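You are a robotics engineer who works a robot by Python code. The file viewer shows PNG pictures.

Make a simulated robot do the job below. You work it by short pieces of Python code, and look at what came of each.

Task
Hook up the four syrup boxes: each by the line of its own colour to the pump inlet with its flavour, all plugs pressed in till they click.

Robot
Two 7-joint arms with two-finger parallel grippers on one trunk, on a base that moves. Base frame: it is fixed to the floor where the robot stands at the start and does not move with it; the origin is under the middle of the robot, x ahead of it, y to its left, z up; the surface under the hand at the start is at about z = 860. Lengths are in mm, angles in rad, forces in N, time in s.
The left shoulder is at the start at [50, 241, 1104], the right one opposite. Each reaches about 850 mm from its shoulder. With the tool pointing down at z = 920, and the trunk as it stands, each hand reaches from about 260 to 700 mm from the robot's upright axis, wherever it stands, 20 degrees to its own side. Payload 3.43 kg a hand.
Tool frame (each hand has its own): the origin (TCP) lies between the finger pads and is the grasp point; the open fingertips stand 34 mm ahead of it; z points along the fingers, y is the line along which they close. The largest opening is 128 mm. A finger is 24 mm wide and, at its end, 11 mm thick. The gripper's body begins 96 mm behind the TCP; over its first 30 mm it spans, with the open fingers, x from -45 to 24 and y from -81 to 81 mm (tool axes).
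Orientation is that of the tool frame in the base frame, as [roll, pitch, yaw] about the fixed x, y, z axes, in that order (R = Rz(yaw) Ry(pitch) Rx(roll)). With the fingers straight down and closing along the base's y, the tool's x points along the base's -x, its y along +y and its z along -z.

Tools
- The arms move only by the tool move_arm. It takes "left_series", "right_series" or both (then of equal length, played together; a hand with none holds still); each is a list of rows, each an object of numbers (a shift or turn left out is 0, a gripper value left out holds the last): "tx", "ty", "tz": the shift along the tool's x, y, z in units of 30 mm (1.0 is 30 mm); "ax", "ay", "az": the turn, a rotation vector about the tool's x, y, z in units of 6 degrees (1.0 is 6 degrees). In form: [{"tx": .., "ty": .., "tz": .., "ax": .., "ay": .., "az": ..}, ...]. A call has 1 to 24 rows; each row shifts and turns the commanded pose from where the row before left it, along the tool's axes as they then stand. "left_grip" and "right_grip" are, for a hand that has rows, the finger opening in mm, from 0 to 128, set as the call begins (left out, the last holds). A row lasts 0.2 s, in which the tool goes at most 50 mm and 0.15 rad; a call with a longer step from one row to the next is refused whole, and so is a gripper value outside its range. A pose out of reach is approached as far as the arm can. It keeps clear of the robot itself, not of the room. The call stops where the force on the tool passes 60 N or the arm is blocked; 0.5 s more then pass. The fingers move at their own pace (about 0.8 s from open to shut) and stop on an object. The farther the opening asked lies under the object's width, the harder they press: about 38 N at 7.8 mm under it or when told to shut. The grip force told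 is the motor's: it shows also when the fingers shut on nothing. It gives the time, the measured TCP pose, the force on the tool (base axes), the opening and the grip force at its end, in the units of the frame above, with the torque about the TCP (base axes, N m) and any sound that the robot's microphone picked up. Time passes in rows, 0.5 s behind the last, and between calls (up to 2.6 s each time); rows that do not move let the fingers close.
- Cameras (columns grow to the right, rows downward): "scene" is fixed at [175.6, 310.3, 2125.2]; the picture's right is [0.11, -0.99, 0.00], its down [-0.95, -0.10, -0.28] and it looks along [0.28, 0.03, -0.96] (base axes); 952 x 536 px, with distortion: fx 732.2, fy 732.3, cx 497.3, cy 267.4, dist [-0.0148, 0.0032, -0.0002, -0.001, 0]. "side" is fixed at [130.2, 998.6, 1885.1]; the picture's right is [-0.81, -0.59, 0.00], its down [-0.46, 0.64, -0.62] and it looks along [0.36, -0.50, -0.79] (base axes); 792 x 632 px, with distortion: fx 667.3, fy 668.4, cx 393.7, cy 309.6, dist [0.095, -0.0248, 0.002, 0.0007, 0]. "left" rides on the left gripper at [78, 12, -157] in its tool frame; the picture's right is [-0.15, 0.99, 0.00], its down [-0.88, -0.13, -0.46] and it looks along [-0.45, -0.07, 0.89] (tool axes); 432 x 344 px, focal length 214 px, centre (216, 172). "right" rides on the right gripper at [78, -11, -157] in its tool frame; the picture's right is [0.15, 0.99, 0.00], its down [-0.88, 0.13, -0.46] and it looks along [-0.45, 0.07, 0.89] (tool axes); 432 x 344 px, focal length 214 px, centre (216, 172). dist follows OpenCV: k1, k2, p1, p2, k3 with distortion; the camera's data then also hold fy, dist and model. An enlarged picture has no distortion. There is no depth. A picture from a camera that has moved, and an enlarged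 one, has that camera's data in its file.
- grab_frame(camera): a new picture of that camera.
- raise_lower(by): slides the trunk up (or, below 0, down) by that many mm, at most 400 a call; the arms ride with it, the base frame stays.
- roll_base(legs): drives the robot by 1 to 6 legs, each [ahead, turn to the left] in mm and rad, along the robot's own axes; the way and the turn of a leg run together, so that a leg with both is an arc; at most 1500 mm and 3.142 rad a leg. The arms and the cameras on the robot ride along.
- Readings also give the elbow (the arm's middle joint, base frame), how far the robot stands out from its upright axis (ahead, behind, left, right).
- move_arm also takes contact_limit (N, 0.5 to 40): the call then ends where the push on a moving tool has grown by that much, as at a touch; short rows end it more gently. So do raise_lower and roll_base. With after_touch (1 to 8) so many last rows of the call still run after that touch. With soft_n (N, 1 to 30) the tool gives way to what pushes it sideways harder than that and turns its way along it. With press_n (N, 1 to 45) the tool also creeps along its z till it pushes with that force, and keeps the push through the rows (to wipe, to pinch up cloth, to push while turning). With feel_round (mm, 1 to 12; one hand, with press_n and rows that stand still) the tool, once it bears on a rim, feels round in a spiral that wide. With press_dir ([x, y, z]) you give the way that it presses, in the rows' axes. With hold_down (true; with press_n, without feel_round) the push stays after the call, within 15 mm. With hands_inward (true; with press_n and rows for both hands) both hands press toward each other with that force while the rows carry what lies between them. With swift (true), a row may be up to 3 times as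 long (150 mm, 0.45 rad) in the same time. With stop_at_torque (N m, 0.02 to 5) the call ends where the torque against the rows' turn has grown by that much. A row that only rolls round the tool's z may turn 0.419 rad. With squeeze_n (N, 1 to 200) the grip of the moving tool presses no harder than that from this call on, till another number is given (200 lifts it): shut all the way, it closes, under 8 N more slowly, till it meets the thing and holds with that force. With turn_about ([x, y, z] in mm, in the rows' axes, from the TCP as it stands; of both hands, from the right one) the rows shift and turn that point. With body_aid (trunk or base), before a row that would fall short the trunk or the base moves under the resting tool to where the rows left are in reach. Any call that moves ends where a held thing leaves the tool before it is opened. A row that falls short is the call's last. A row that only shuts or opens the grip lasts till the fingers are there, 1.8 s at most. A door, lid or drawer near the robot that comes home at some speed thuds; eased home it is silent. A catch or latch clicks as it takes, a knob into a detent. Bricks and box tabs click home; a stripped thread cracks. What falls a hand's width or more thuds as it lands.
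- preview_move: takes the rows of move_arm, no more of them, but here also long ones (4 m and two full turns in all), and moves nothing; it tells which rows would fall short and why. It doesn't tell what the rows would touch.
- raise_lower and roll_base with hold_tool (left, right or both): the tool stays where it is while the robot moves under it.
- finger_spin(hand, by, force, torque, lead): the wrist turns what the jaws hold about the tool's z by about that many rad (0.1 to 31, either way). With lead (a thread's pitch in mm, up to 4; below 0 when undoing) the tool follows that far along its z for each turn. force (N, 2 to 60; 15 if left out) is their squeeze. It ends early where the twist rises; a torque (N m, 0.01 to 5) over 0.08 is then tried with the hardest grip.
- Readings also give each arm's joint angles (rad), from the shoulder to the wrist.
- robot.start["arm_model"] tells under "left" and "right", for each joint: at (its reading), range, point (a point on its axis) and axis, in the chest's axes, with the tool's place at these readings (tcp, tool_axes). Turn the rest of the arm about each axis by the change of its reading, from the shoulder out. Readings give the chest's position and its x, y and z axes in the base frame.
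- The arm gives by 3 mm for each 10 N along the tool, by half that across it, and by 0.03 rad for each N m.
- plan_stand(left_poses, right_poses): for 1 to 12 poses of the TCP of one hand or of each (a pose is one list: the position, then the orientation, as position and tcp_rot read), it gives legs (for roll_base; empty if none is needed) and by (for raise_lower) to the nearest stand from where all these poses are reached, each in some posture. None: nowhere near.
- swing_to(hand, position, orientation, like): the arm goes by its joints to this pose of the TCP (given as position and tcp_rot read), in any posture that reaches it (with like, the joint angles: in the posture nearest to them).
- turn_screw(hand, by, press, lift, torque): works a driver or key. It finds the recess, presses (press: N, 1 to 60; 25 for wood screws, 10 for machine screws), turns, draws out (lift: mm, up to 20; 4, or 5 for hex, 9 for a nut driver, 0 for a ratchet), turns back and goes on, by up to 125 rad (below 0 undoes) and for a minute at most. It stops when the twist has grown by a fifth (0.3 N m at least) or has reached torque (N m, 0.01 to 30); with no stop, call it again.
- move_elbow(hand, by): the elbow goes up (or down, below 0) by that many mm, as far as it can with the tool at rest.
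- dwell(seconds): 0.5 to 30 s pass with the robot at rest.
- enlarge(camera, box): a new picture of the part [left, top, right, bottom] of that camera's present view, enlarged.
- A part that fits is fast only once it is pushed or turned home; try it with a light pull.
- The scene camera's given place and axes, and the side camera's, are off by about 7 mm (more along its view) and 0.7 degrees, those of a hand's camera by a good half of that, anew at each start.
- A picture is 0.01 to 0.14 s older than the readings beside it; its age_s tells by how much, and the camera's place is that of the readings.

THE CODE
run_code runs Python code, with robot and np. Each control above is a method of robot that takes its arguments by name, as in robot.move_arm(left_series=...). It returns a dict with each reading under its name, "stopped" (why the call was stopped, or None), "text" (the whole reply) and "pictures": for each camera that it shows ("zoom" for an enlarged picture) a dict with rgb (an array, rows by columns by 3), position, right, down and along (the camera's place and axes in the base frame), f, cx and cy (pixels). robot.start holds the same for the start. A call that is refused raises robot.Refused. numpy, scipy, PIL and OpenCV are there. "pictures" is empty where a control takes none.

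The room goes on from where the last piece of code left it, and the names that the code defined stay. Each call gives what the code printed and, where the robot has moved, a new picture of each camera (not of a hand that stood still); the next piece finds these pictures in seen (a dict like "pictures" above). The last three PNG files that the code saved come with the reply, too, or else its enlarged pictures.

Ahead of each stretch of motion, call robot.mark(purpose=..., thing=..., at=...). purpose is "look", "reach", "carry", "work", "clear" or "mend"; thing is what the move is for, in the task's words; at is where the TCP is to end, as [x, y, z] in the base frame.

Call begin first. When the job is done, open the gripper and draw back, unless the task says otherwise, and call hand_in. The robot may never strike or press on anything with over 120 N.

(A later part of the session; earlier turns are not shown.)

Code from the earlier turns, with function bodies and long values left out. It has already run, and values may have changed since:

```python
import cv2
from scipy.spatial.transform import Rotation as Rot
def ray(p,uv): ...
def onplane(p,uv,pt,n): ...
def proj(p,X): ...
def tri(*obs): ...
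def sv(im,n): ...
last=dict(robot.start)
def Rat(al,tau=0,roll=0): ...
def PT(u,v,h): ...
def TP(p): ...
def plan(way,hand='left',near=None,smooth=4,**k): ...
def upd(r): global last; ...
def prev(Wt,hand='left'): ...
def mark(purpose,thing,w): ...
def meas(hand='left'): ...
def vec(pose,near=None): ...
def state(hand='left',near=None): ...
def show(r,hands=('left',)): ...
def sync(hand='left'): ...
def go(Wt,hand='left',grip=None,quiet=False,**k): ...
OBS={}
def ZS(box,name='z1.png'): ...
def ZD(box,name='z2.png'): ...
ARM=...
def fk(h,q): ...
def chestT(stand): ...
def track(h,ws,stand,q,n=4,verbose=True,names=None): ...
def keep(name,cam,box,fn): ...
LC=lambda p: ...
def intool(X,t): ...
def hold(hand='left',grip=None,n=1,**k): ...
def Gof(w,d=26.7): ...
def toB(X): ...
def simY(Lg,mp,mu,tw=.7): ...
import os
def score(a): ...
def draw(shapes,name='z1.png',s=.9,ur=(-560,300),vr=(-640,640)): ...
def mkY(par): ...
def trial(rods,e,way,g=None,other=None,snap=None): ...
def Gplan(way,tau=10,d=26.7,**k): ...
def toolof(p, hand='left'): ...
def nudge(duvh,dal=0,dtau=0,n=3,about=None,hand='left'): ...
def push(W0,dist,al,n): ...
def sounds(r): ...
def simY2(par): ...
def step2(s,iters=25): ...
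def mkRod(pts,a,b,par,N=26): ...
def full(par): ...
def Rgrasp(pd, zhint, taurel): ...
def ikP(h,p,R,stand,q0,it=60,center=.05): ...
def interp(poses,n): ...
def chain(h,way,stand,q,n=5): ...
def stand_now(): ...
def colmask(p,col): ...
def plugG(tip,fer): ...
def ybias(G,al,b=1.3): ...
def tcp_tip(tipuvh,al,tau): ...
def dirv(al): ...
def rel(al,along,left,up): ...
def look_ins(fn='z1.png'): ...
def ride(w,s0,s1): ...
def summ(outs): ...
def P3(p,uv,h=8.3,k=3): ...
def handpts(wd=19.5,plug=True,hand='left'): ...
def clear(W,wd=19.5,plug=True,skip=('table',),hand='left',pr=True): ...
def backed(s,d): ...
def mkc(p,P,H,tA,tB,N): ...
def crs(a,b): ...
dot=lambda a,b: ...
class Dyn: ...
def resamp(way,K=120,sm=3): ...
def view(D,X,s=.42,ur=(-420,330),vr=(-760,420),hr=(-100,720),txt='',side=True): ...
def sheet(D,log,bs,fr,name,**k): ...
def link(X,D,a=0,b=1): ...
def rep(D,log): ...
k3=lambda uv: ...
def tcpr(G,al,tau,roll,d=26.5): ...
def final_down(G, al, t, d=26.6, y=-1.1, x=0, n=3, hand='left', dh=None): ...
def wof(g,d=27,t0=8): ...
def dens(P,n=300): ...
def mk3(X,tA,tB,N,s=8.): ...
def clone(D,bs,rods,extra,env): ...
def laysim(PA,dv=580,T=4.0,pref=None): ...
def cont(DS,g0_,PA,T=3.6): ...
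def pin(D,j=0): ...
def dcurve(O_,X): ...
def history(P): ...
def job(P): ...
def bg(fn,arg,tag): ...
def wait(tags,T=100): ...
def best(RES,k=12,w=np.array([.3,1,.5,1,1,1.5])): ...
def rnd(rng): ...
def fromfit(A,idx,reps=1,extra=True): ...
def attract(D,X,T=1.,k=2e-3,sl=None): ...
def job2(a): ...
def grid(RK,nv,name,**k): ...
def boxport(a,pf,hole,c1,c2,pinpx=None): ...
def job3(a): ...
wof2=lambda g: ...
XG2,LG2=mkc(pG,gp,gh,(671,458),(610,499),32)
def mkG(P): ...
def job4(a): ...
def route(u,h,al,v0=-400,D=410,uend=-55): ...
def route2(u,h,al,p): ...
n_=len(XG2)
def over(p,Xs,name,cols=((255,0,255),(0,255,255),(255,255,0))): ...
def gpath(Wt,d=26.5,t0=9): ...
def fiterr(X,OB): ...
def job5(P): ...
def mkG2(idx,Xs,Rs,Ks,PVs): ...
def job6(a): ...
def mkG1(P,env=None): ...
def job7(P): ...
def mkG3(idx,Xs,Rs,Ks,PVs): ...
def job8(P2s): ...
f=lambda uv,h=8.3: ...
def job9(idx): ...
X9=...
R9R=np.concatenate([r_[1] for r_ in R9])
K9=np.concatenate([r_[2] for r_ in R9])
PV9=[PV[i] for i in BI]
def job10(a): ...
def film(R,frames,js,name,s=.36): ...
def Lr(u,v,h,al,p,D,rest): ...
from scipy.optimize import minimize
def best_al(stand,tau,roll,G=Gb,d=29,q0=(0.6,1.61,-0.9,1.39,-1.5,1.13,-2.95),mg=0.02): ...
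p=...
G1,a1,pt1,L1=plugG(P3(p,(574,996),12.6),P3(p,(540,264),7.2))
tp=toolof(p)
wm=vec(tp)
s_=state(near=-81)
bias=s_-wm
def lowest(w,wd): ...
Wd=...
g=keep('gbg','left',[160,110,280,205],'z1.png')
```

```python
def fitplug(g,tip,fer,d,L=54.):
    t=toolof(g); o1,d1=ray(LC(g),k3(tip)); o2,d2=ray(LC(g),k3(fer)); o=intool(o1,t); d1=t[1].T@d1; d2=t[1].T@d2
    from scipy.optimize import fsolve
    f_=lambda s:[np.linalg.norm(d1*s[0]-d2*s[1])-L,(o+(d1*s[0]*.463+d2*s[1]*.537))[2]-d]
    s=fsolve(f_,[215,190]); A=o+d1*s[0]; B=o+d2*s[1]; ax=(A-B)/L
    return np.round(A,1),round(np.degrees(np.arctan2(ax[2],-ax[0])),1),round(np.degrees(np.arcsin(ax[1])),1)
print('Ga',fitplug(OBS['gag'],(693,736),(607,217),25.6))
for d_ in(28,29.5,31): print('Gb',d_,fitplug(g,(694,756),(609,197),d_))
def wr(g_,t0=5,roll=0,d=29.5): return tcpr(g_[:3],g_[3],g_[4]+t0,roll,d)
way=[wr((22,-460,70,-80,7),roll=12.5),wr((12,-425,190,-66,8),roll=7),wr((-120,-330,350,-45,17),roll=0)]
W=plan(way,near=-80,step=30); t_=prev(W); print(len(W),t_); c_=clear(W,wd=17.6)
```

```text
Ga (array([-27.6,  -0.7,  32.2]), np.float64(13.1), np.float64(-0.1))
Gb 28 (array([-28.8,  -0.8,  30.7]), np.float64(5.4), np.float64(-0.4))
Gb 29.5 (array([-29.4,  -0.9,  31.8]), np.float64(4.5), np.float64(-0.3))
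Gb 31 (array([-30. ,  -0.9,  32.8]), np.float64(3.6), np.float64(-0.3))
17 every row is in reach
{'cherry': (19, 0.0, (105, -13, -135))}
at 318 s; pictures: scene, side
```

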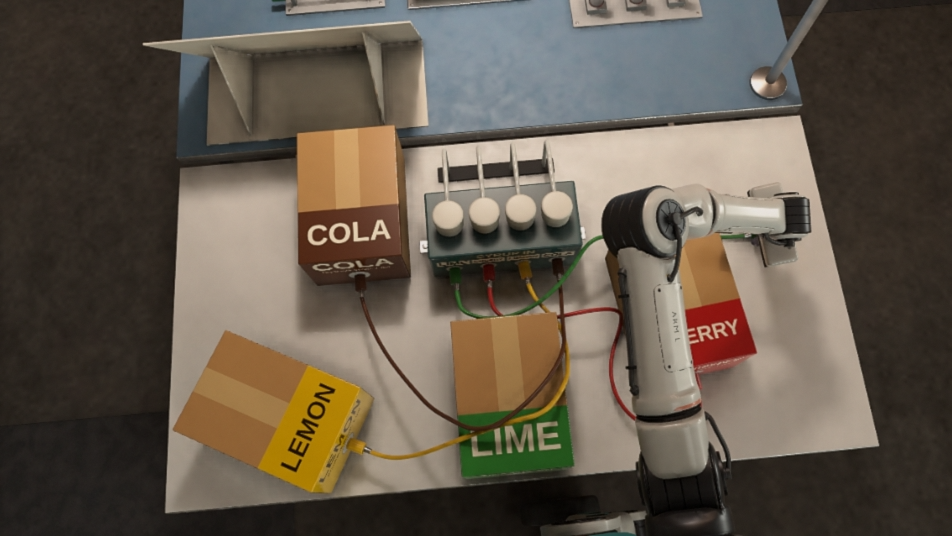

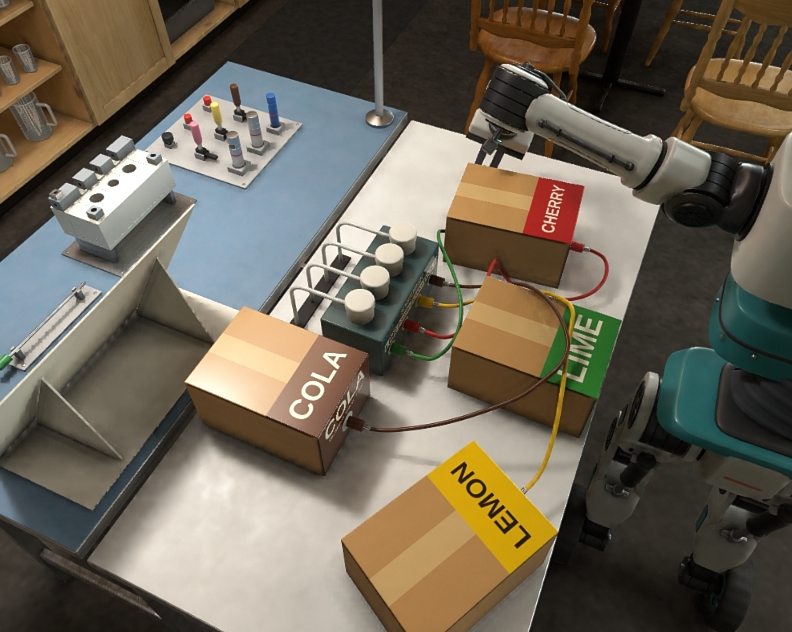

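```python
PIN=np.array([-29.4,-0.9,31.8])
dist=[np.linalg.norm(TP(PT(*w[:3])+Rat(*w[3:])@np.array([24.5,0,27.5]))-[-43,88,44]) for w in np.vstack([state(near=-80),W])]; print(np.round(dist))
if max(dist)<dist[0]+3:
    mark('carry','green plug to the LIME box port',tcp_tip((-368,15,42),0,5.5))
    r=go(W); print(sounds(r))
```

```text
[531. 531. 529. 527. 522. 518. 515. 511. 507. 503. 500. 498. 498. 499. 501. 505. 508. 509.]
left meas [-128.5 -322.5  375.5  -45.1   22.2   -0.2] aim [-127.8 -322.2  377.4  -45.    22.    -0. ] F [ 0.2 -0.6 -0.3] T [-0.03, 0.01, -0.05] w 17.6 gf 38.5 q [1.06, 2.38, -0.39, 2.13, -1.08, 1.72, -2.32]
t 321.5 stopped None {} base [-23.1, 96.7, -1.343] chest [-23.0, 96.6, 1202.7]
[]
at 322 s; pictures: scene, left, side
```

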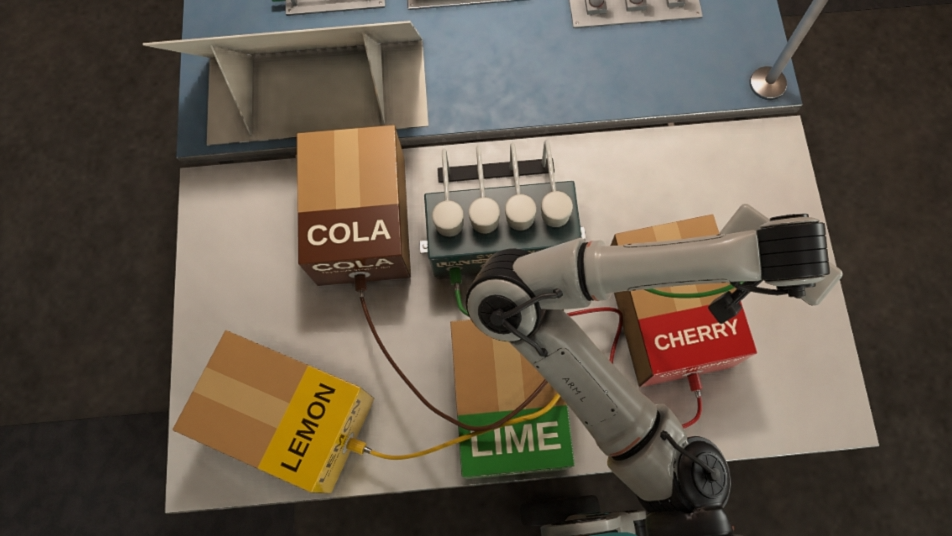

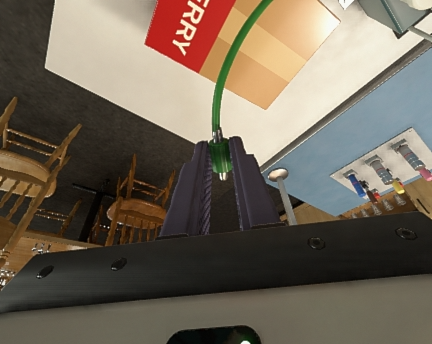

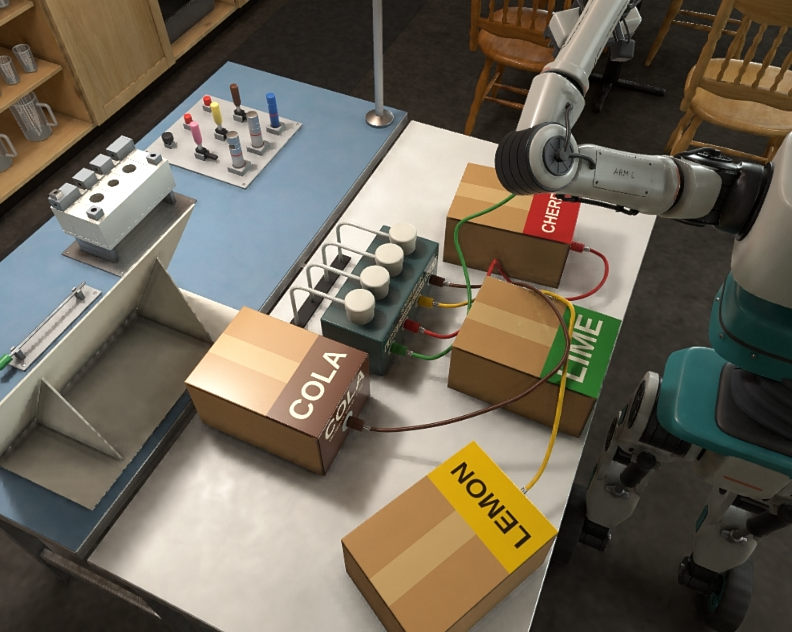

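```python
s1=stand_now(); q0=last['left_joint angles']; w_=state(near=-45)
def bestmg(w,stand,q0):
    c,Rc_=chestT(stand); m=ARM['left']; pd=Rc_.T@(PT(*w[:3])-c); Rd=Rc_.T@Rat(*w[3:])
    def con(x):
        p,R,J,P=fk('left',x[:7]); return np.r_[(pd-p)/300,Rot.from_matrix(Rd@R.T).as_rotvec()]
    r_=minimize(lambda y:-y[7],np.r_[q0,0],constraints=[{'type':'eq','fun':con},{'type':'ineq','fun':lambda y:np.r_[y[:7]-m['lo']-y[7],m['hi']-y[:7]-y[7]]}],method='SLSQP',options={'maxiter':200})
    return round(r_.x[7],2),np.round(r_.x[:7],2).tolist()
for D_ in(490,520,550,580):
    s2=backed(s1,-D_); w3=ride(w_,s1,s2); print(D_,np.round(s2),np.round(w3))
    for g_ in((-310,170,330,-28,14),(-420,90,190,-10,4),(-398,15,42,0,0),(-355,15,42,0,0)):
        print('   ',g_,bestmg(wr(g_),s2,[-0.7,2.4,0.8,2.0,-1.3,1.3,-0.6]))
```

```text
490 [-642.  357.  -89. 1203.] [-140.  168.  377.  -45.   22.   -0.]
    (-310, 170, 330, -28, 14) (np.float64(0.12), [0.44, 2.16, 0.61, 2.39, -0.69, 1.89, -1.16])
    (-420, 90, 190, -10, 4) (np.float64(0.08), [-0.51, 2.36, 0.95, 2.43, -0.99, 1.38, -0.45])
    (-398, 15, 42, 0, 0) (np.float64(0.2), [-0.95, 2.37, 0.72, 2.24, -1.48, 1.1, -0.33])
    (-355, 15, 42, 0, 0) (np.float64(0.27), [-0.87, 2.24, 0.61, 2.24, -1.5, 1.11, -0.47])
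520 [-643.  387.  -89. 1203.] [-141.  198.  377.  -45.   22.   -0.]
    (-310, 170, 330, -28, 14) (np.float64(0.17), [0.33, 2.19, 0.61, 2.34, -0.77, 1.83, -1.19])
    (-420, 90, 190, -10, 4) (np.float64(0.18), [-0.56, 2.39, 0.94, 2.34, -1.03, 1.39, -0.51])
    (-398, 15, 42, 0, 0) (np.float64(0.17), [-0.99, 2.4, 0.74, 2.13, -1.43, 1.1, -0.41])
    (-355, 15, 42, 0, 0) (np.float64(0.26), [-0.89, 2.31, 0.61, 2.13, -1.43, 1.08, -0.54])
550 [-643.  417.  -89. 1203.] [-141.  228.  377.  -45.   22.   -0.]
    (-310, 170, 330, -28, 14) (np.float64(0.23), [0.23, 2.23, 0.61, 2.29, -0.84, 1.78, -1.23])
    (-420, 90, 190, -10, 4) (np.float64(0.26), [-0.89, 2.31, 1.25, 2.24, -1.17, 1.6, -0.47])
    (-398, 15, 42, 0, 0) (np.float64(0.13), [-1.02, 2.44, 0.77, 2.01, -1.39, 1.11, -0.5])
    (-355, 15, 42, 0, 0) (np.float64(0.21), [-0.94, 2.35, 0.65, 2.01, -1.38, 1.08, -0.62])
580 [-644.  447.  -89. 1203.] [-142.  258.  377.  -45.   22.   -0.]
    (-310, 170, 330, -28, 14) (np.float64(0.29), [0.14, 2.28, 0.6, 2.22, -0.89, 1.72, -1.26])
    (-420, 90, 190, -10, 4) (np.float64(0.23), [-0.93, 2.34, 1.23, 2.13, -1.2, 1.6, -0.54])
    (-398, 15, 42, 0, 0) (np.float64(0.09), [-1.06, 2.48, 0.79, 1.89, -1.35, 1.12, -0.58])
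    (-355, 15, 42, 0, 0) (np.float64(0.16), [-0.99, 2.4, 0.68, 1.89, -1.33, 1.08, -0.69])
at 322 s; pictures: none, as the robot has not moved
```

```python
r=upd(robot.roll_base(legs=[[-530,0]],contact_limit=10)); sync('left'); sync('right'); show(r); print(stand_now(),sounds(r))
```

```text
left meas [-140.3  210.4  375.9  -45.1   22.2   -0.2] aim [-140.3  210.4  375.9  -45.1   22.2   -0.2] F [-0.3 -0.4  0.1] T [-0.07, -0.06, -0.01] w 17.4 gf 38.1 q [1.07, 2.38, -0.39, 2.13, -1.08, 1.72, -2.32]
t 335.9 stopped None {} base [-145.3, 617.0, -1.346] chest [-143.3, 616.0, 1202.4]
(-642, 400, np.float64(-88.8), 1202) []
at 336 s; pictures: scene, right, left, side
```

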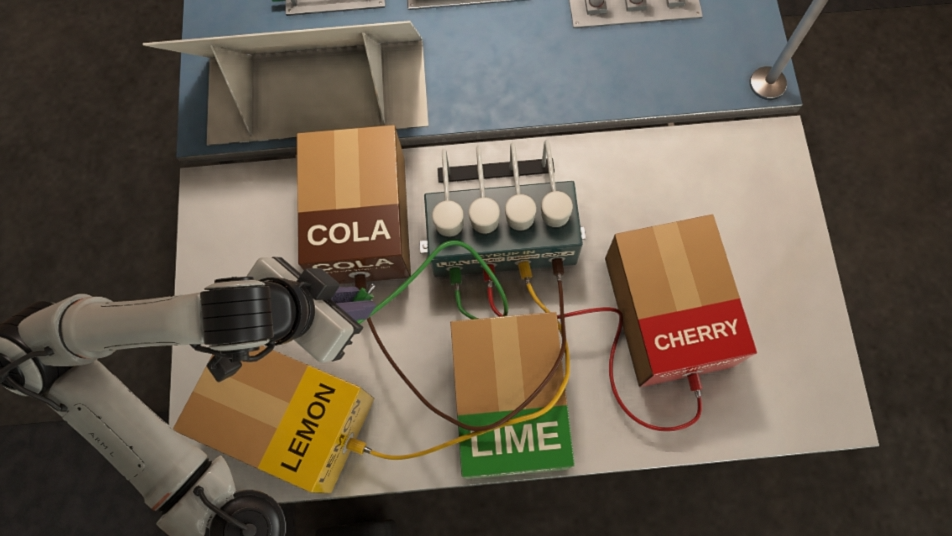

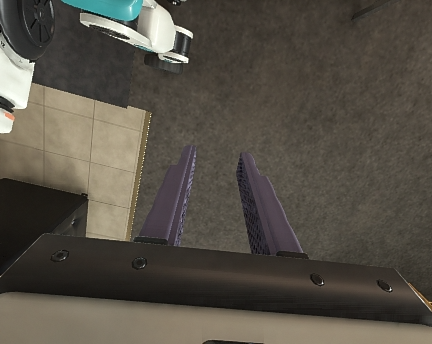

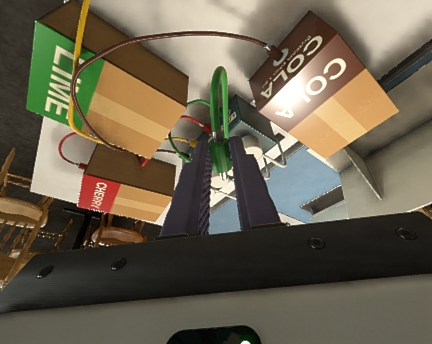

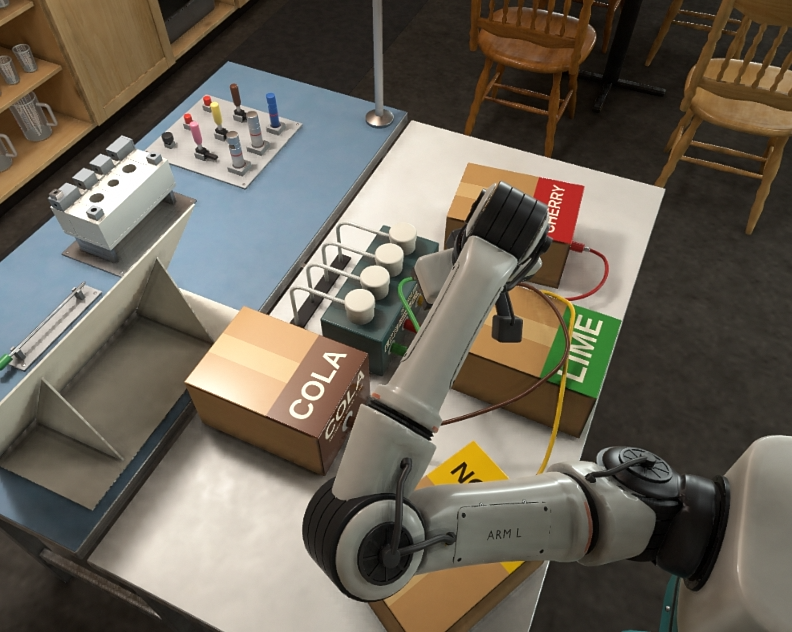

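```python
zs=ZS([340,215,560,340],'z1.png'); zd=ZD([360,250,480,370],'z2.png'); pf=keep('gc','left',[130,50,290,200],'z3.png')
```

```text
at 341 s; pictures: z1.png, z2.png, z3.png
```

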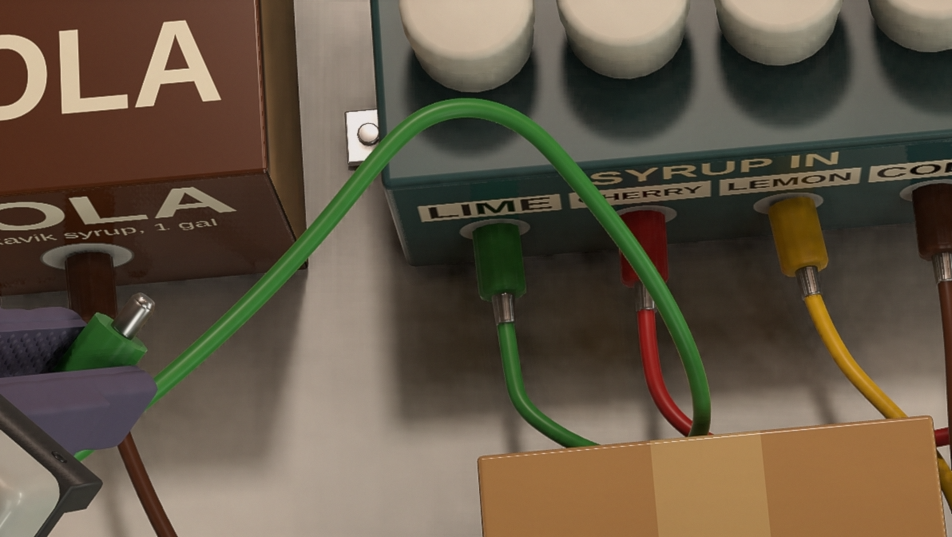

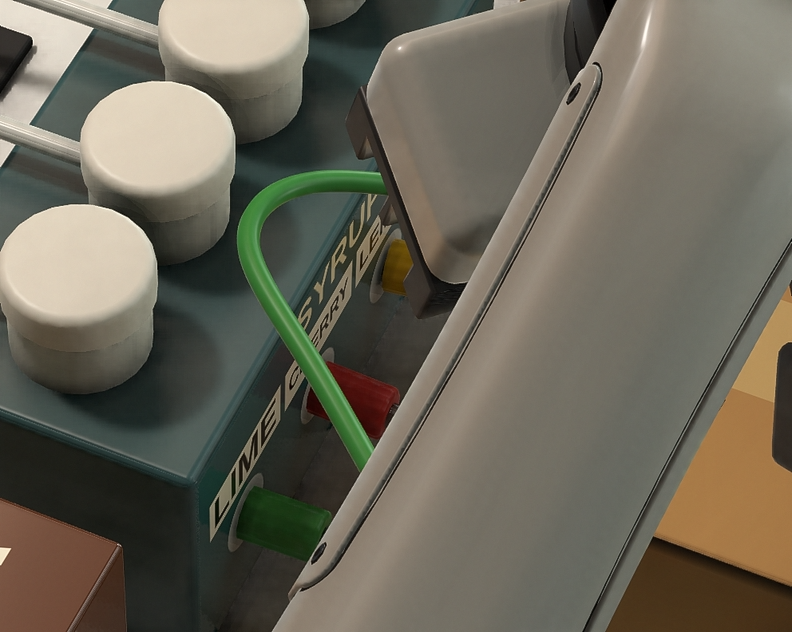

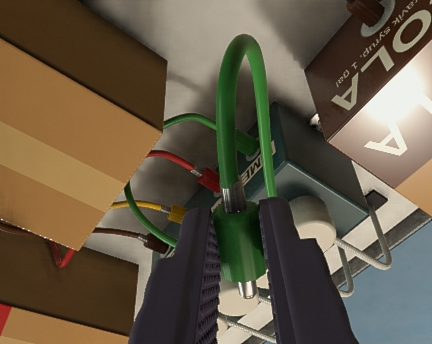

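```python
X,e=tri((zs,(465,107)),(zd,(255,218))); print('apex',TP(X),e)
OB3=[(zs,[(515,385),(545,425),(590,443),(698,430),(700,380),(675,320),(630,250),(575,175),(520,122),(465,107),(410,127),(360,182),(300,252),(230,325),(155,397)]),(zd,[(385,183),(310,182),(262,205),(248,245),(275,305),(320,378),(365,462)]),(LC(pf),[(226,130),(230,75),(244,42),(258,75),(265,130),(270,195),(205,120),(165,123),(128,185),(140,220),(175,245)])]
GE2=np.r_[Gof(state(near=-45),29.5),17,-13]; print(GE2)
PB1=[(24,-464,9,-84,8,0),(22,-460,70,-80,7,0),(12,-425,190,-66,8,-6),(-120,-330,350,-45,17,-13)]
rng=np.random.default_rng(5)
VV=[dict(i=int(rng.choice([0,1,2,3,4,5])),sc=float(rng.uniform(.6,1.15)),phi2=float(rng.uniform(-140,140)),tw=float(rng.uniform(.4,1.2)),Lg=float(rng.uniform(210,240))) for k in range(16)]
def mkG4(VV):
    D=mkG3(list(range(len(VV))),[X9[v['i']] for v in VV],[R9R[v['i']] for v in VV],[K9[v['i']] for v in VV],[{**PV9[v['i']],'tw':v['tw'],'Lg':v['Lg']} for v in VV]); n=len(XG2)
    for b,v in enumerate(VV): D.x[b]=X9[v['i']]; D.R[b]=R9R[v['i']]; D.k0[b,:n-2,1:]*=v['sc']
    for j in list(D.hold): pin(D,j)
    return D
def job11(VV):
    D=mkG4(VV); n=len(XG2); D.run(.4); jb=D.pB[0]; g0_=D.pose(jb); pin(D,jb)
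    D.k0[:,n-18:n-2,0]+=np.radians([v['phi2'] for v in VV])[:,None]/16
    D.run(2.5,{jb:[resamp([tuple(g0_[b])]+PB1) for b in range(D.B)]}); x1=D.x.copy()
    D.run(3.5,{jb:[resamp([PB1[-1],tuple(GE2)],sm=0) for b in range(D.B)]}); D.run(.7)
    return D.x,D.R,D.k0,D.pose(jb),x1
for t_ in('ga0','ga1'):
    if os.path.exists(t_+'.pk'): os.remove(t_+'.pk')
bg(job11,VV[:8],'ga0'); bg(job11,VV[8:],'ga1'); R11=wait(['ga0','ga1'],112)
```

```text
apex [ -7.1  88.5 203.4] [0.1, 0.1]
[-132.5  202.4  348.6  -45.1   17.   -13. ]
running
at 341 s; pictures: none, as the robot has not moved
```

```python
R11=wait(['ga0','ga1'],115)
def rank11():
    global X11,E3,o3
    X11=np.concatenate([r_[0] for r_ in R11]); E3=np.array([fiterr(x[:n_],OB3) for x in X11]); o3=np.argsort(E3)
    for i in o3: print(round(E3[i],1),{k:round(v,2) for k,v in VV[i].items()},np.round(X11[i][n_//2]))
    over(ZS([340,215,560,340],'z1.png'),[X11[i][:n_] for i in o3[:3]],'z1.png'); over(ZD([360,250,480,370],'z2.png'),[X11[i][:n_] for i in o3[:3]],'z2.png')
if R11: rank11()
```

```text
done
13.1 {'i': 5, 'sc': 0.88, 'phi2': -17.73, 'tw': 0.56, 'Lg': 219.75} [-31.  99. 259.]
30.0 {'i': 3, 'sc': 0.63, 'phi2': 15.57, 'tw': 0.62, 'Lg': 236.39} [-91.  46. 263.]
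32.1 {'i': 4, 'sc': 0.64, 'phi2': 50.17, 'tw': 1.1, 'Lg': 216.82} [-133.   14.  263.]
32.8 {'i': 4, 'sc': 0.81, 'phi2': -25.63, 'tw': 0.44, 'Lg': 211.46} [-152.    7.  277.]
33.0 {'i': 2, 'sc': 0.66, 'phi2': 53.82, 'tw': 0.91, 'Lg': 221.3} [-181.    8.  265.]
33.2 {'i': 3, 'sc': 0.65, 'phi2': 96.58, 'tw': 0.69, 'Lg': 238.53} [-226.   12.  250.]
33.8 {'i': 2, 'sc': 0.97, 'phi2': 51.58, 'tw': 0.77, 'Lg': 216.66} [-217.    2.  267.]
36.1 {'i': 4, 'sc': 1.04, 'phi2': 4.29, 'tw': 0.63, 'Lg': 211.62} [-246.    9.  251.]
38.1 {'i': 4, 'sc': 1.12, 'phi2': 15.72, 'tw': 0.59, 'Lg': 232.24} [-282.   26.  209.]
39.5 {'i': 5, 'sc': 1.09, 'phi2': 96.38, 'tw': 0.71, 'Lg': 224.79} [-293.   59.  180.]
41.7 {'i': 3, 'sc': 1.08, 'phi2': -134.82, 'tw': 0.97, 'Lg': 210.04} [-219.  244.   83.]
41.9 {'i': 4, 'sc': 1.04, 'phi2': -74.06, 'tw': 0.66, 'Lg': 234.0} [-126.  304.   97.]
42.0 {'i': 3, 'sc': 1.04, 'phi2': -85.67, 'tw': 0.71, 'Lg': 233.94} [-122.  314.  109.]
42.0 {'i': 3, 'sc': 0.88, 'phi2': -73.87, 'tw': 0.41, 'Lg': 238.0} [-118.  342.   96.]
42.0 {'i': 1, 'sc': 0.77, 'phi2': -98.27, 'tw': 0.96, 'Lg': 223.46} [-134.  335.  125.]
42.0 {'i': 0, 'sc': 0.96, 'phi2': -74.34, 'tw': 0.75, 'Lg': 239.23} [-124.  329.  118.]
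at 345 s; pictures: z1.png, z2.png
```

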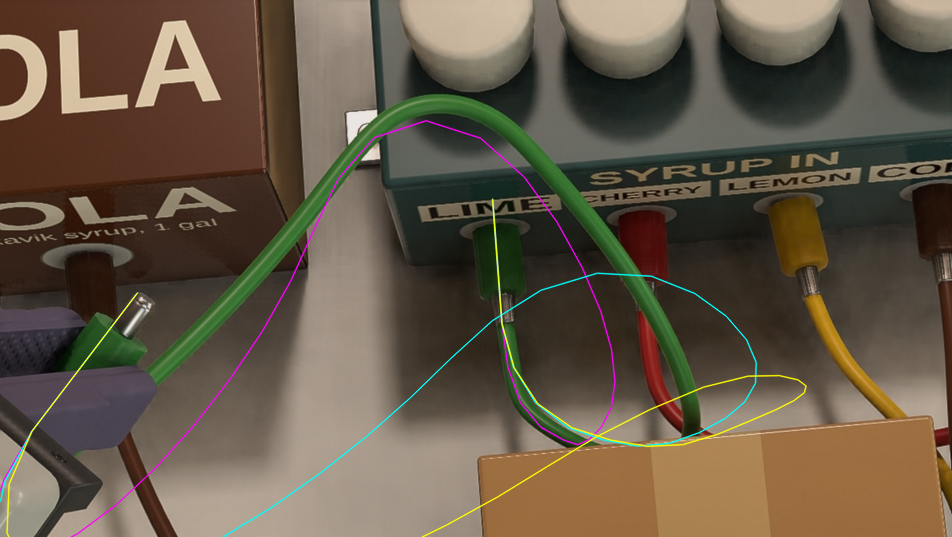

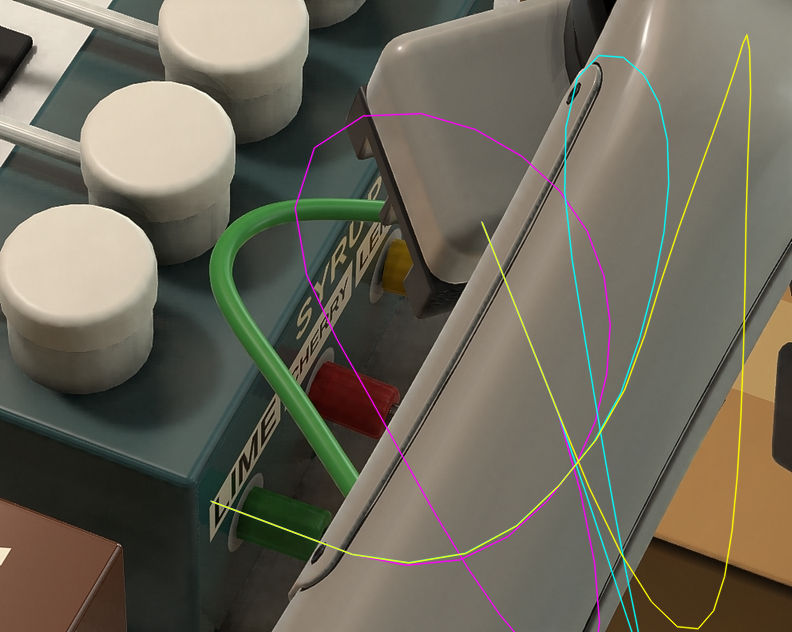

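```python
way=[wr((-300,160,335,-28,13)),wr((-425,90,205,-11,4)),wr((-408,24,125,-1,0.5)),wr((-404,17,100,0,0.5))]
W=plan(way,near=-45,step=32); t_=prev(W); print(len(W),t_); c_=clear(W,wd=17.6)
track('left',[state(near=-45)]+list(W[2::3]),stand_now(),last['left_joint angles'],n=3)
```

```text
18 every row is in reach
{'lime': (17, 17.0, (-32, 0, 33))}
 [-140.3  210.4  375.9  -45.1   22.2] [-642.   400.   -88.8 1202. ] [1.11, 2.32, -0.38, 2.13, -1.11, 1.78, -2.29] err 0.0 mg 0.22 elbow [-172.  536.  449.]
 [-193.7  195.7  371.8  -39.7   20.9] [-642.   400.   -88.8 1202. ] [0.94, 2.3, -0.18, 2.22, -1.01, 1.77, -1.99] err 0.0 mg 0.23 elbow [-170.  514.  478.]
 [-280.8  169.1  357.2  -30.5   18.3] [-642.   400.   -88.8 1202. ] [0.52, 2.27, 0.27, 2.29, -0.86, 1.73, -1.47] err 0.0 mg 0.22 elbow [-168.  444.  527.]
 [-354.3  136.   312.9  -21.5   14.5] [-642.   400.   -88.8 1202. ] [-0.03, 2.26, 0.72, 2.32, -0.85, 1.64, -0.98] err 0.0 mg 0.2 elbow [-169.  338.  548.]
 [-407.6   97.2  248.5  -12.9   10.2] [-642.   400.   -88.8 1202. ] [-0.52, 2.33, 0.97, 2.29, -1.0, 1.51, -0.62] err 0.0 mg 0.23 elbow [-183.  239.  530.]
 [-416.1   43.2  176.8   -3.9    6.5] [-642.   400.   -88.8 1202. ] [-0.77, 2.38, 0.91, 2.17, -1.19, 1.34, -0.5] err 0.0 mg 0.19 elbow [-193.  187.  499.]
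 [-406.8   17.   129.4    0.     5.5] [-642.   400.   -88.8 1202. ] [-0.88, 2.4, 0.83, 2.09, -1.28, 1.23, -0.49] err 0.0 mg 0.17 elbow [-197.  167.  482.]
at 348 s; pictures: scene, side
```

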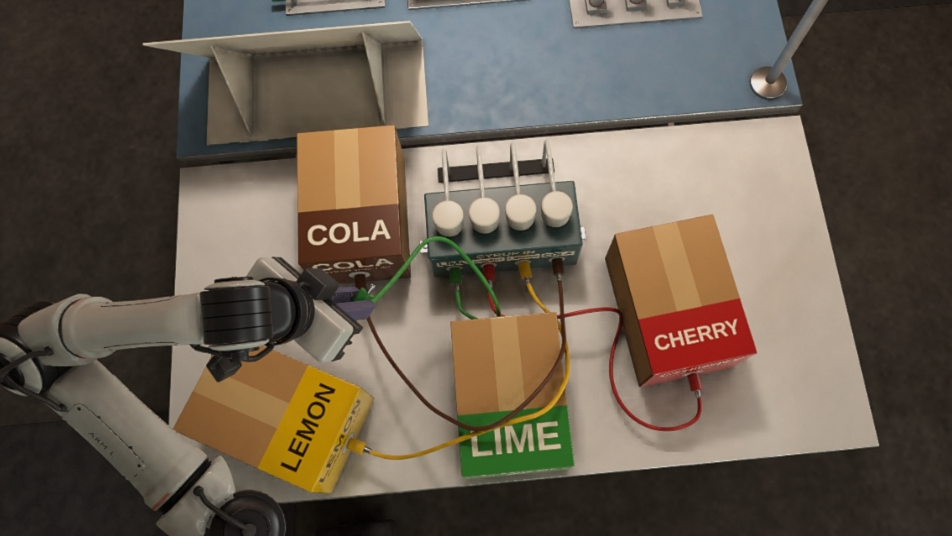

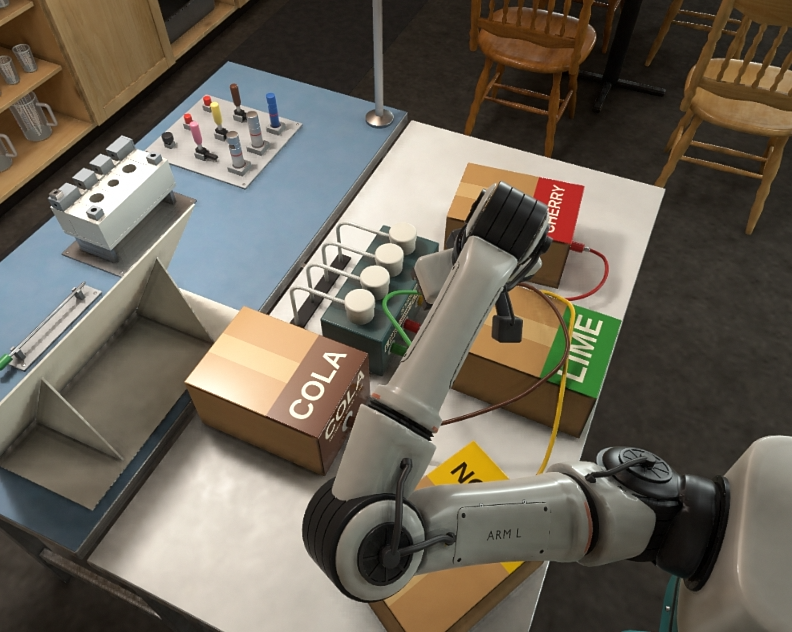

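```python
r=go(W); print(sounds(r))
```

```text
left meas [-407.6   18.1  129.2   -0.2    5.4    0.2] aim [-406.8   17.   129.4   -0.     5.5    0. ] F [-0.4 -0.1 -0.1] T [-0.01, -0.04, -0.04] w 17.4 gf 37.9 q [-0.86, 2.42, 0.79, 2.09, -1.26, 1.2, -0.5]
t 352.0 stopped None {} base [-145.3, 616.9, -1.346] chest [-143.5, 616.7, 1204.0]
[]
at 352 s; pictures: scene, left, side
```

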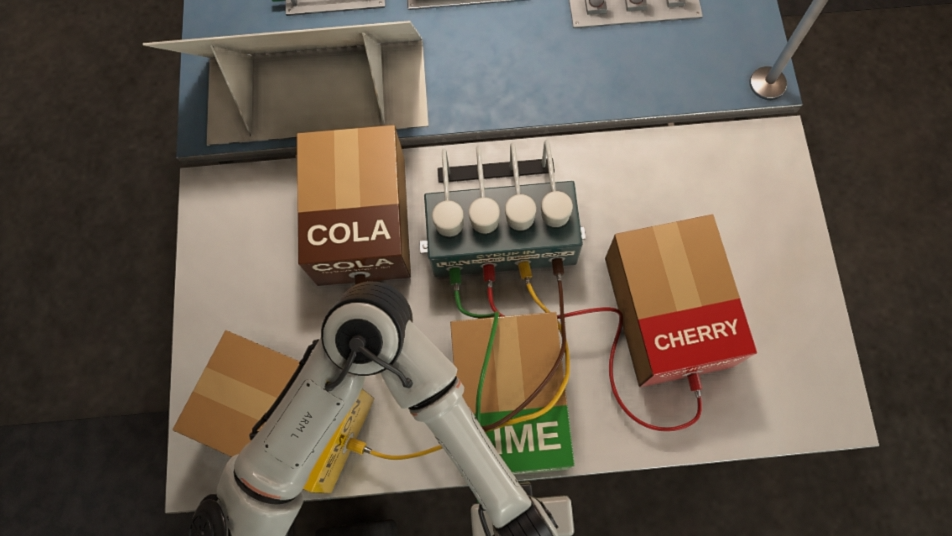

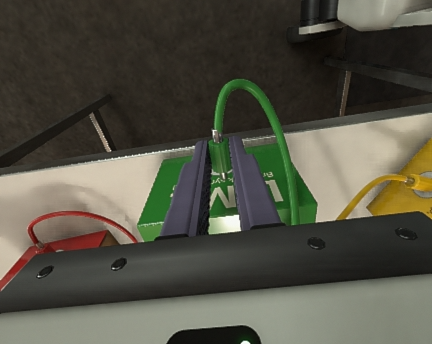

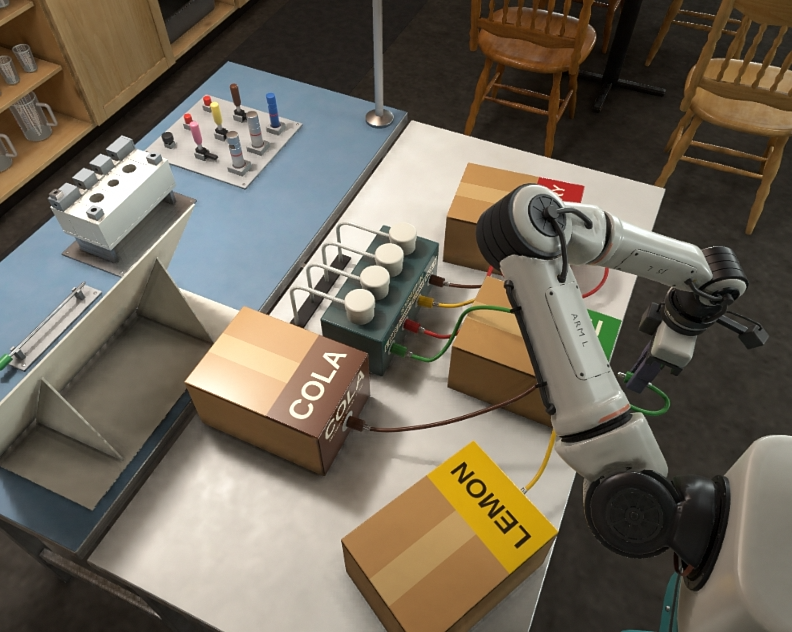

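```python
zd=ZD([595,345,685,425],'z2.png'); pf=keep('lp0','left',[130,110,330,270],'z3.png'); sv(cv2.resize(pf['rgb'],None,fx=3,fy=3,interpolation=cv2.INTER_CUBIC),'z3.png'); zs=ZS([430,260,600,480],'z1.png')
```

```text
at 356 s; pictures: z2.png, z3.png, z1.png
```

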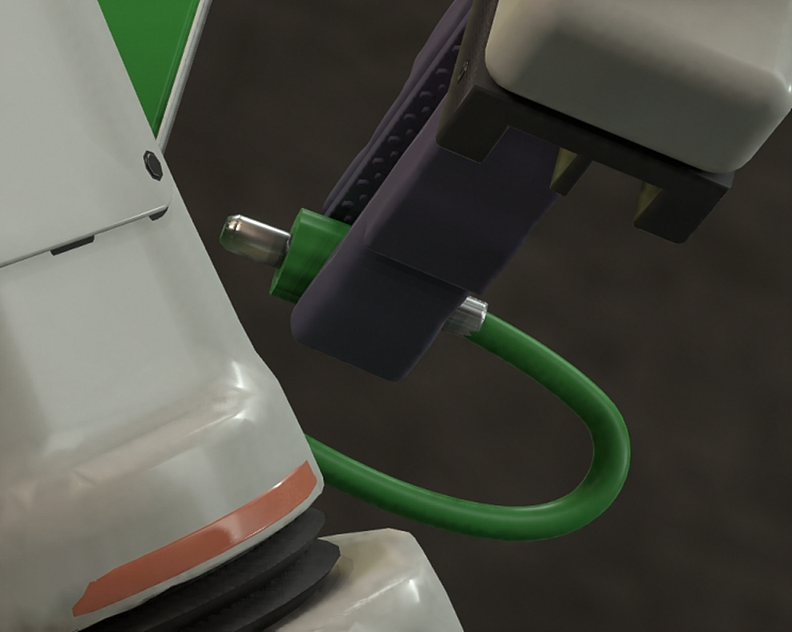

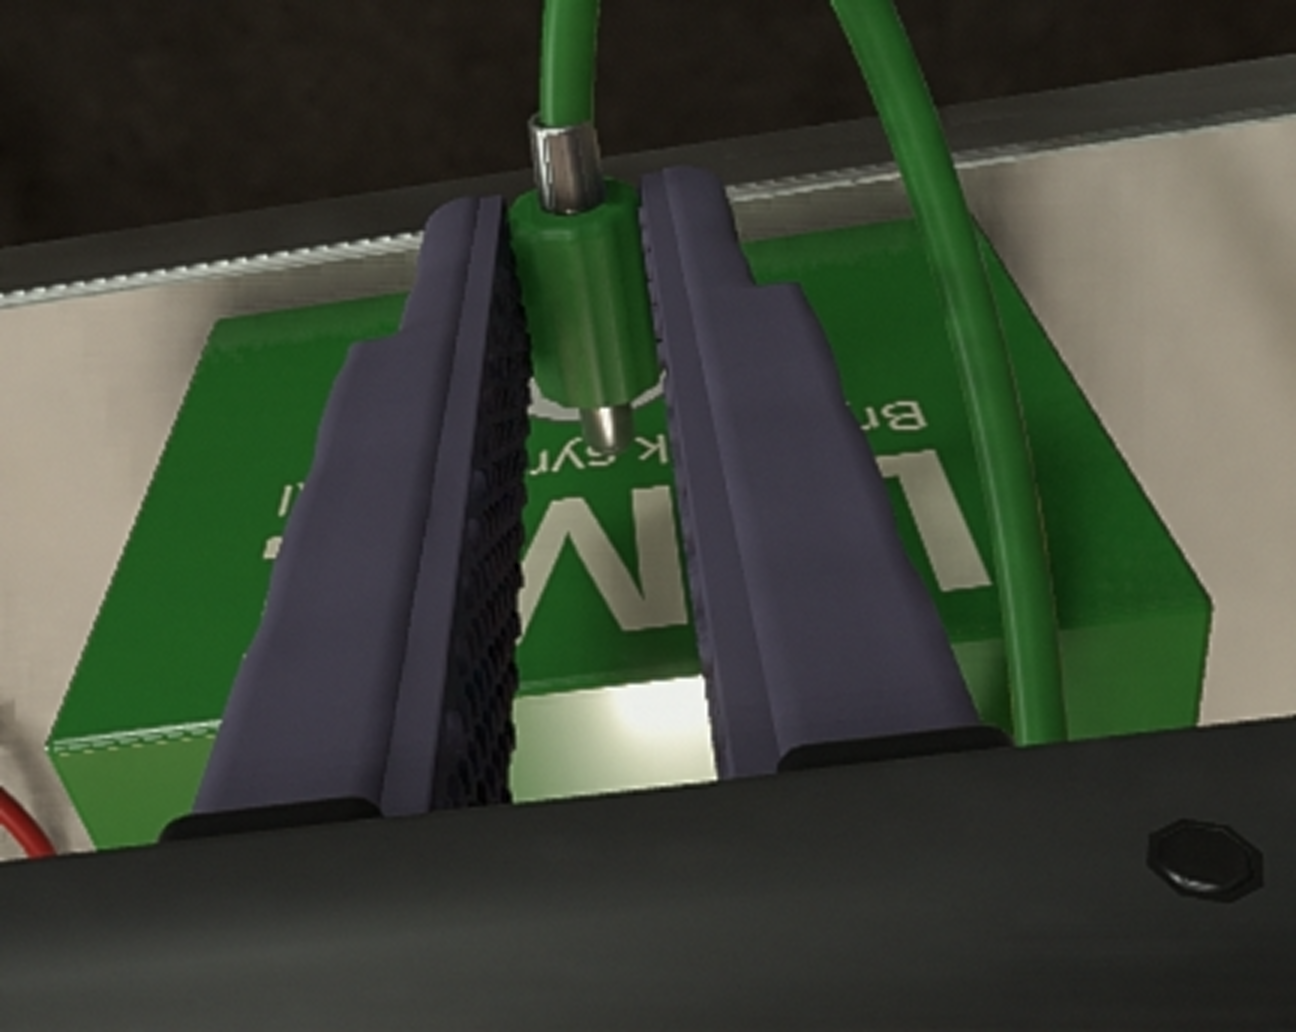

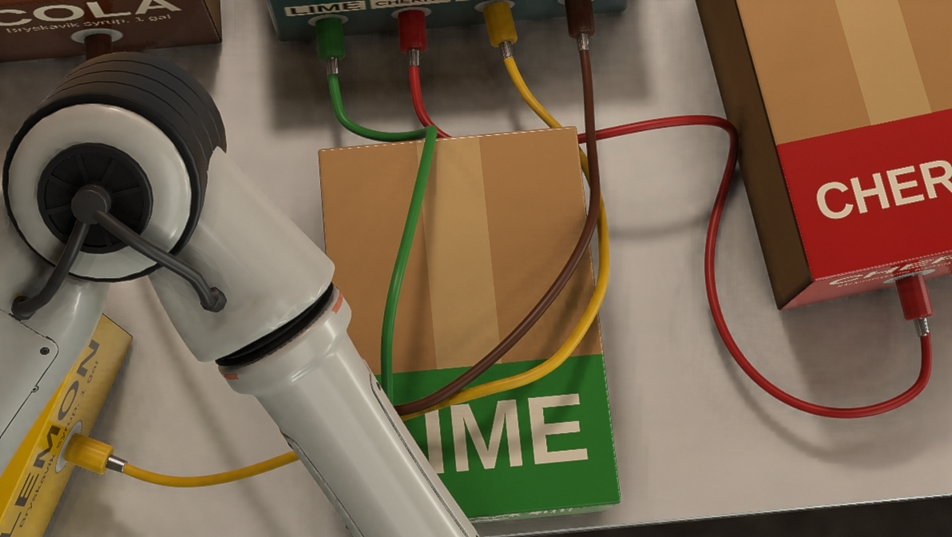

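```python
tp=toolof(pf); A=onplane(zd,(224,232),tp[0],tp[1][:,1]); B=onplane(zd,(486,316),tp[0],tp[1][:,1]); ax=tp[1].T@(A-B)
print('side: tip',intool(A,tp),'fer',intool(B,tp),'L',np.linalg.norm(ax),'tau_eff',np.degrees(np.arctan2(ax[2],-ax[0])))
for nm,px in(('f1',(292,339)),('f2',(398,381))): print(nm,intool(onplane(zd,px,tp[0]+tp[1][:,1]*16,tp[1][:,1]),tp))
print('bottom',P3(pf,(217,320),-1.5),P3(pf,(968,212),-1.5),'top',P3(pf,(48,748),128),P3(pf,(1212,603),128))
g=keep('gbg2','left',[160,110,280,205],'z1.png'); sv(cv2.resize(g['rgb'],None,fx=3,fy=3,interpolation=cv2.INTER_CUBIC),'z1.png')
print(np.linalg.norm(np.diff(XG2,axis=0),axis=1).sum())
```

```text
side: tip [-29.9   0.   29.3] fer [22.5  0.  21.4] L 52.964313062257105 tau_eff 8.623957415248304
f1 [-10.3  16.   32.8]
f2 [11.7 16.  32. ]
bottom [-357.1  -71.2   -1.5] [-356.7   97.3   -1.5] top [-357.8  -70.7  128. ] [-357.7   96.9  128. ]
743.3818333726776
at 356 s; pictures: z1.png
```

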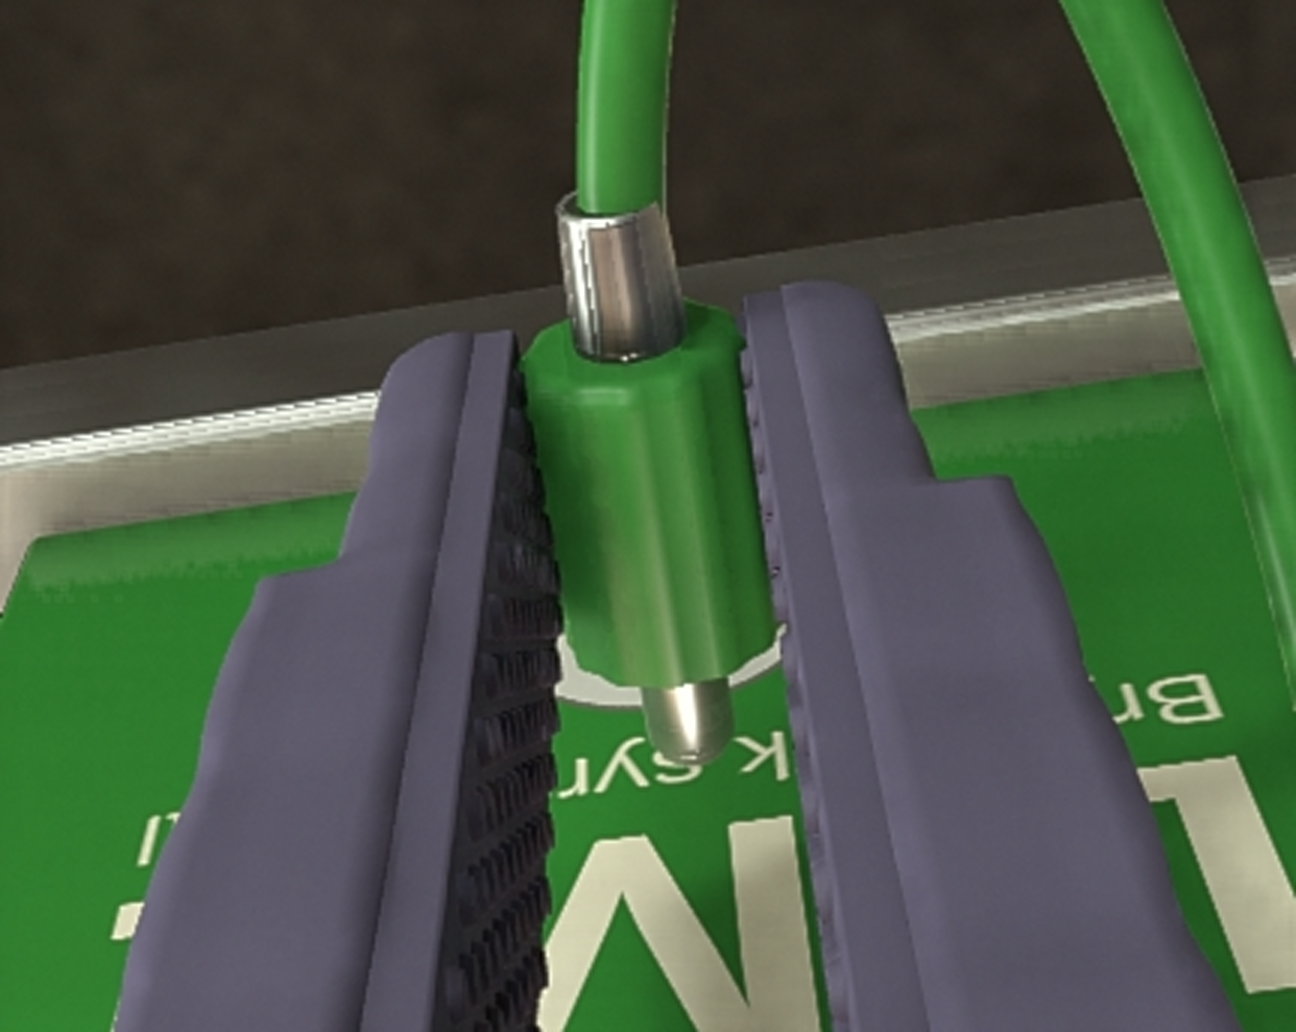

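```python
zd=ZD([612,365,662,405],'z2.png'); im=np.ascontiguousarray(zd['rgb']).copy()
T2=lambda P:proj(zd,np.array([tp[0]+tp[1]@np.array(x,float) for x in P]))
for nm,P in (('x-axis at finger',[(-12,20,10),(12,20,10)]),('tau5',[(-29.4,-.9,31.8),(24.4,-.9,27.1)]),('tau8.6',[(-29.4,-.9,31.8),(24,-.9,23.7)]),('z-axis',[(12,20,34),(12,20,10)])):
    q=T2(P); print(nm,np.round(q),round(np.degrees(np.arctan2(*(q[1]-q[0])[::-1])),1))
sv(cv2.resize(im,None,fx=1.6,fy=1.6,interpolation=cv2.INTER_CUBIC),'z2.png')
```

```text
x-axis at finger [[288. 273.]
 [520. 370.]] 22.8
tau5 [[ 94. 157.]
 [618. 346.]] 19.9
tau8.6 [[ 94. 157.]
 [627. 327.]] 17.8
z-axis [[430. 488.]
 [520. 370.]] -52.7
at 356 s; pictures: z2.png
```

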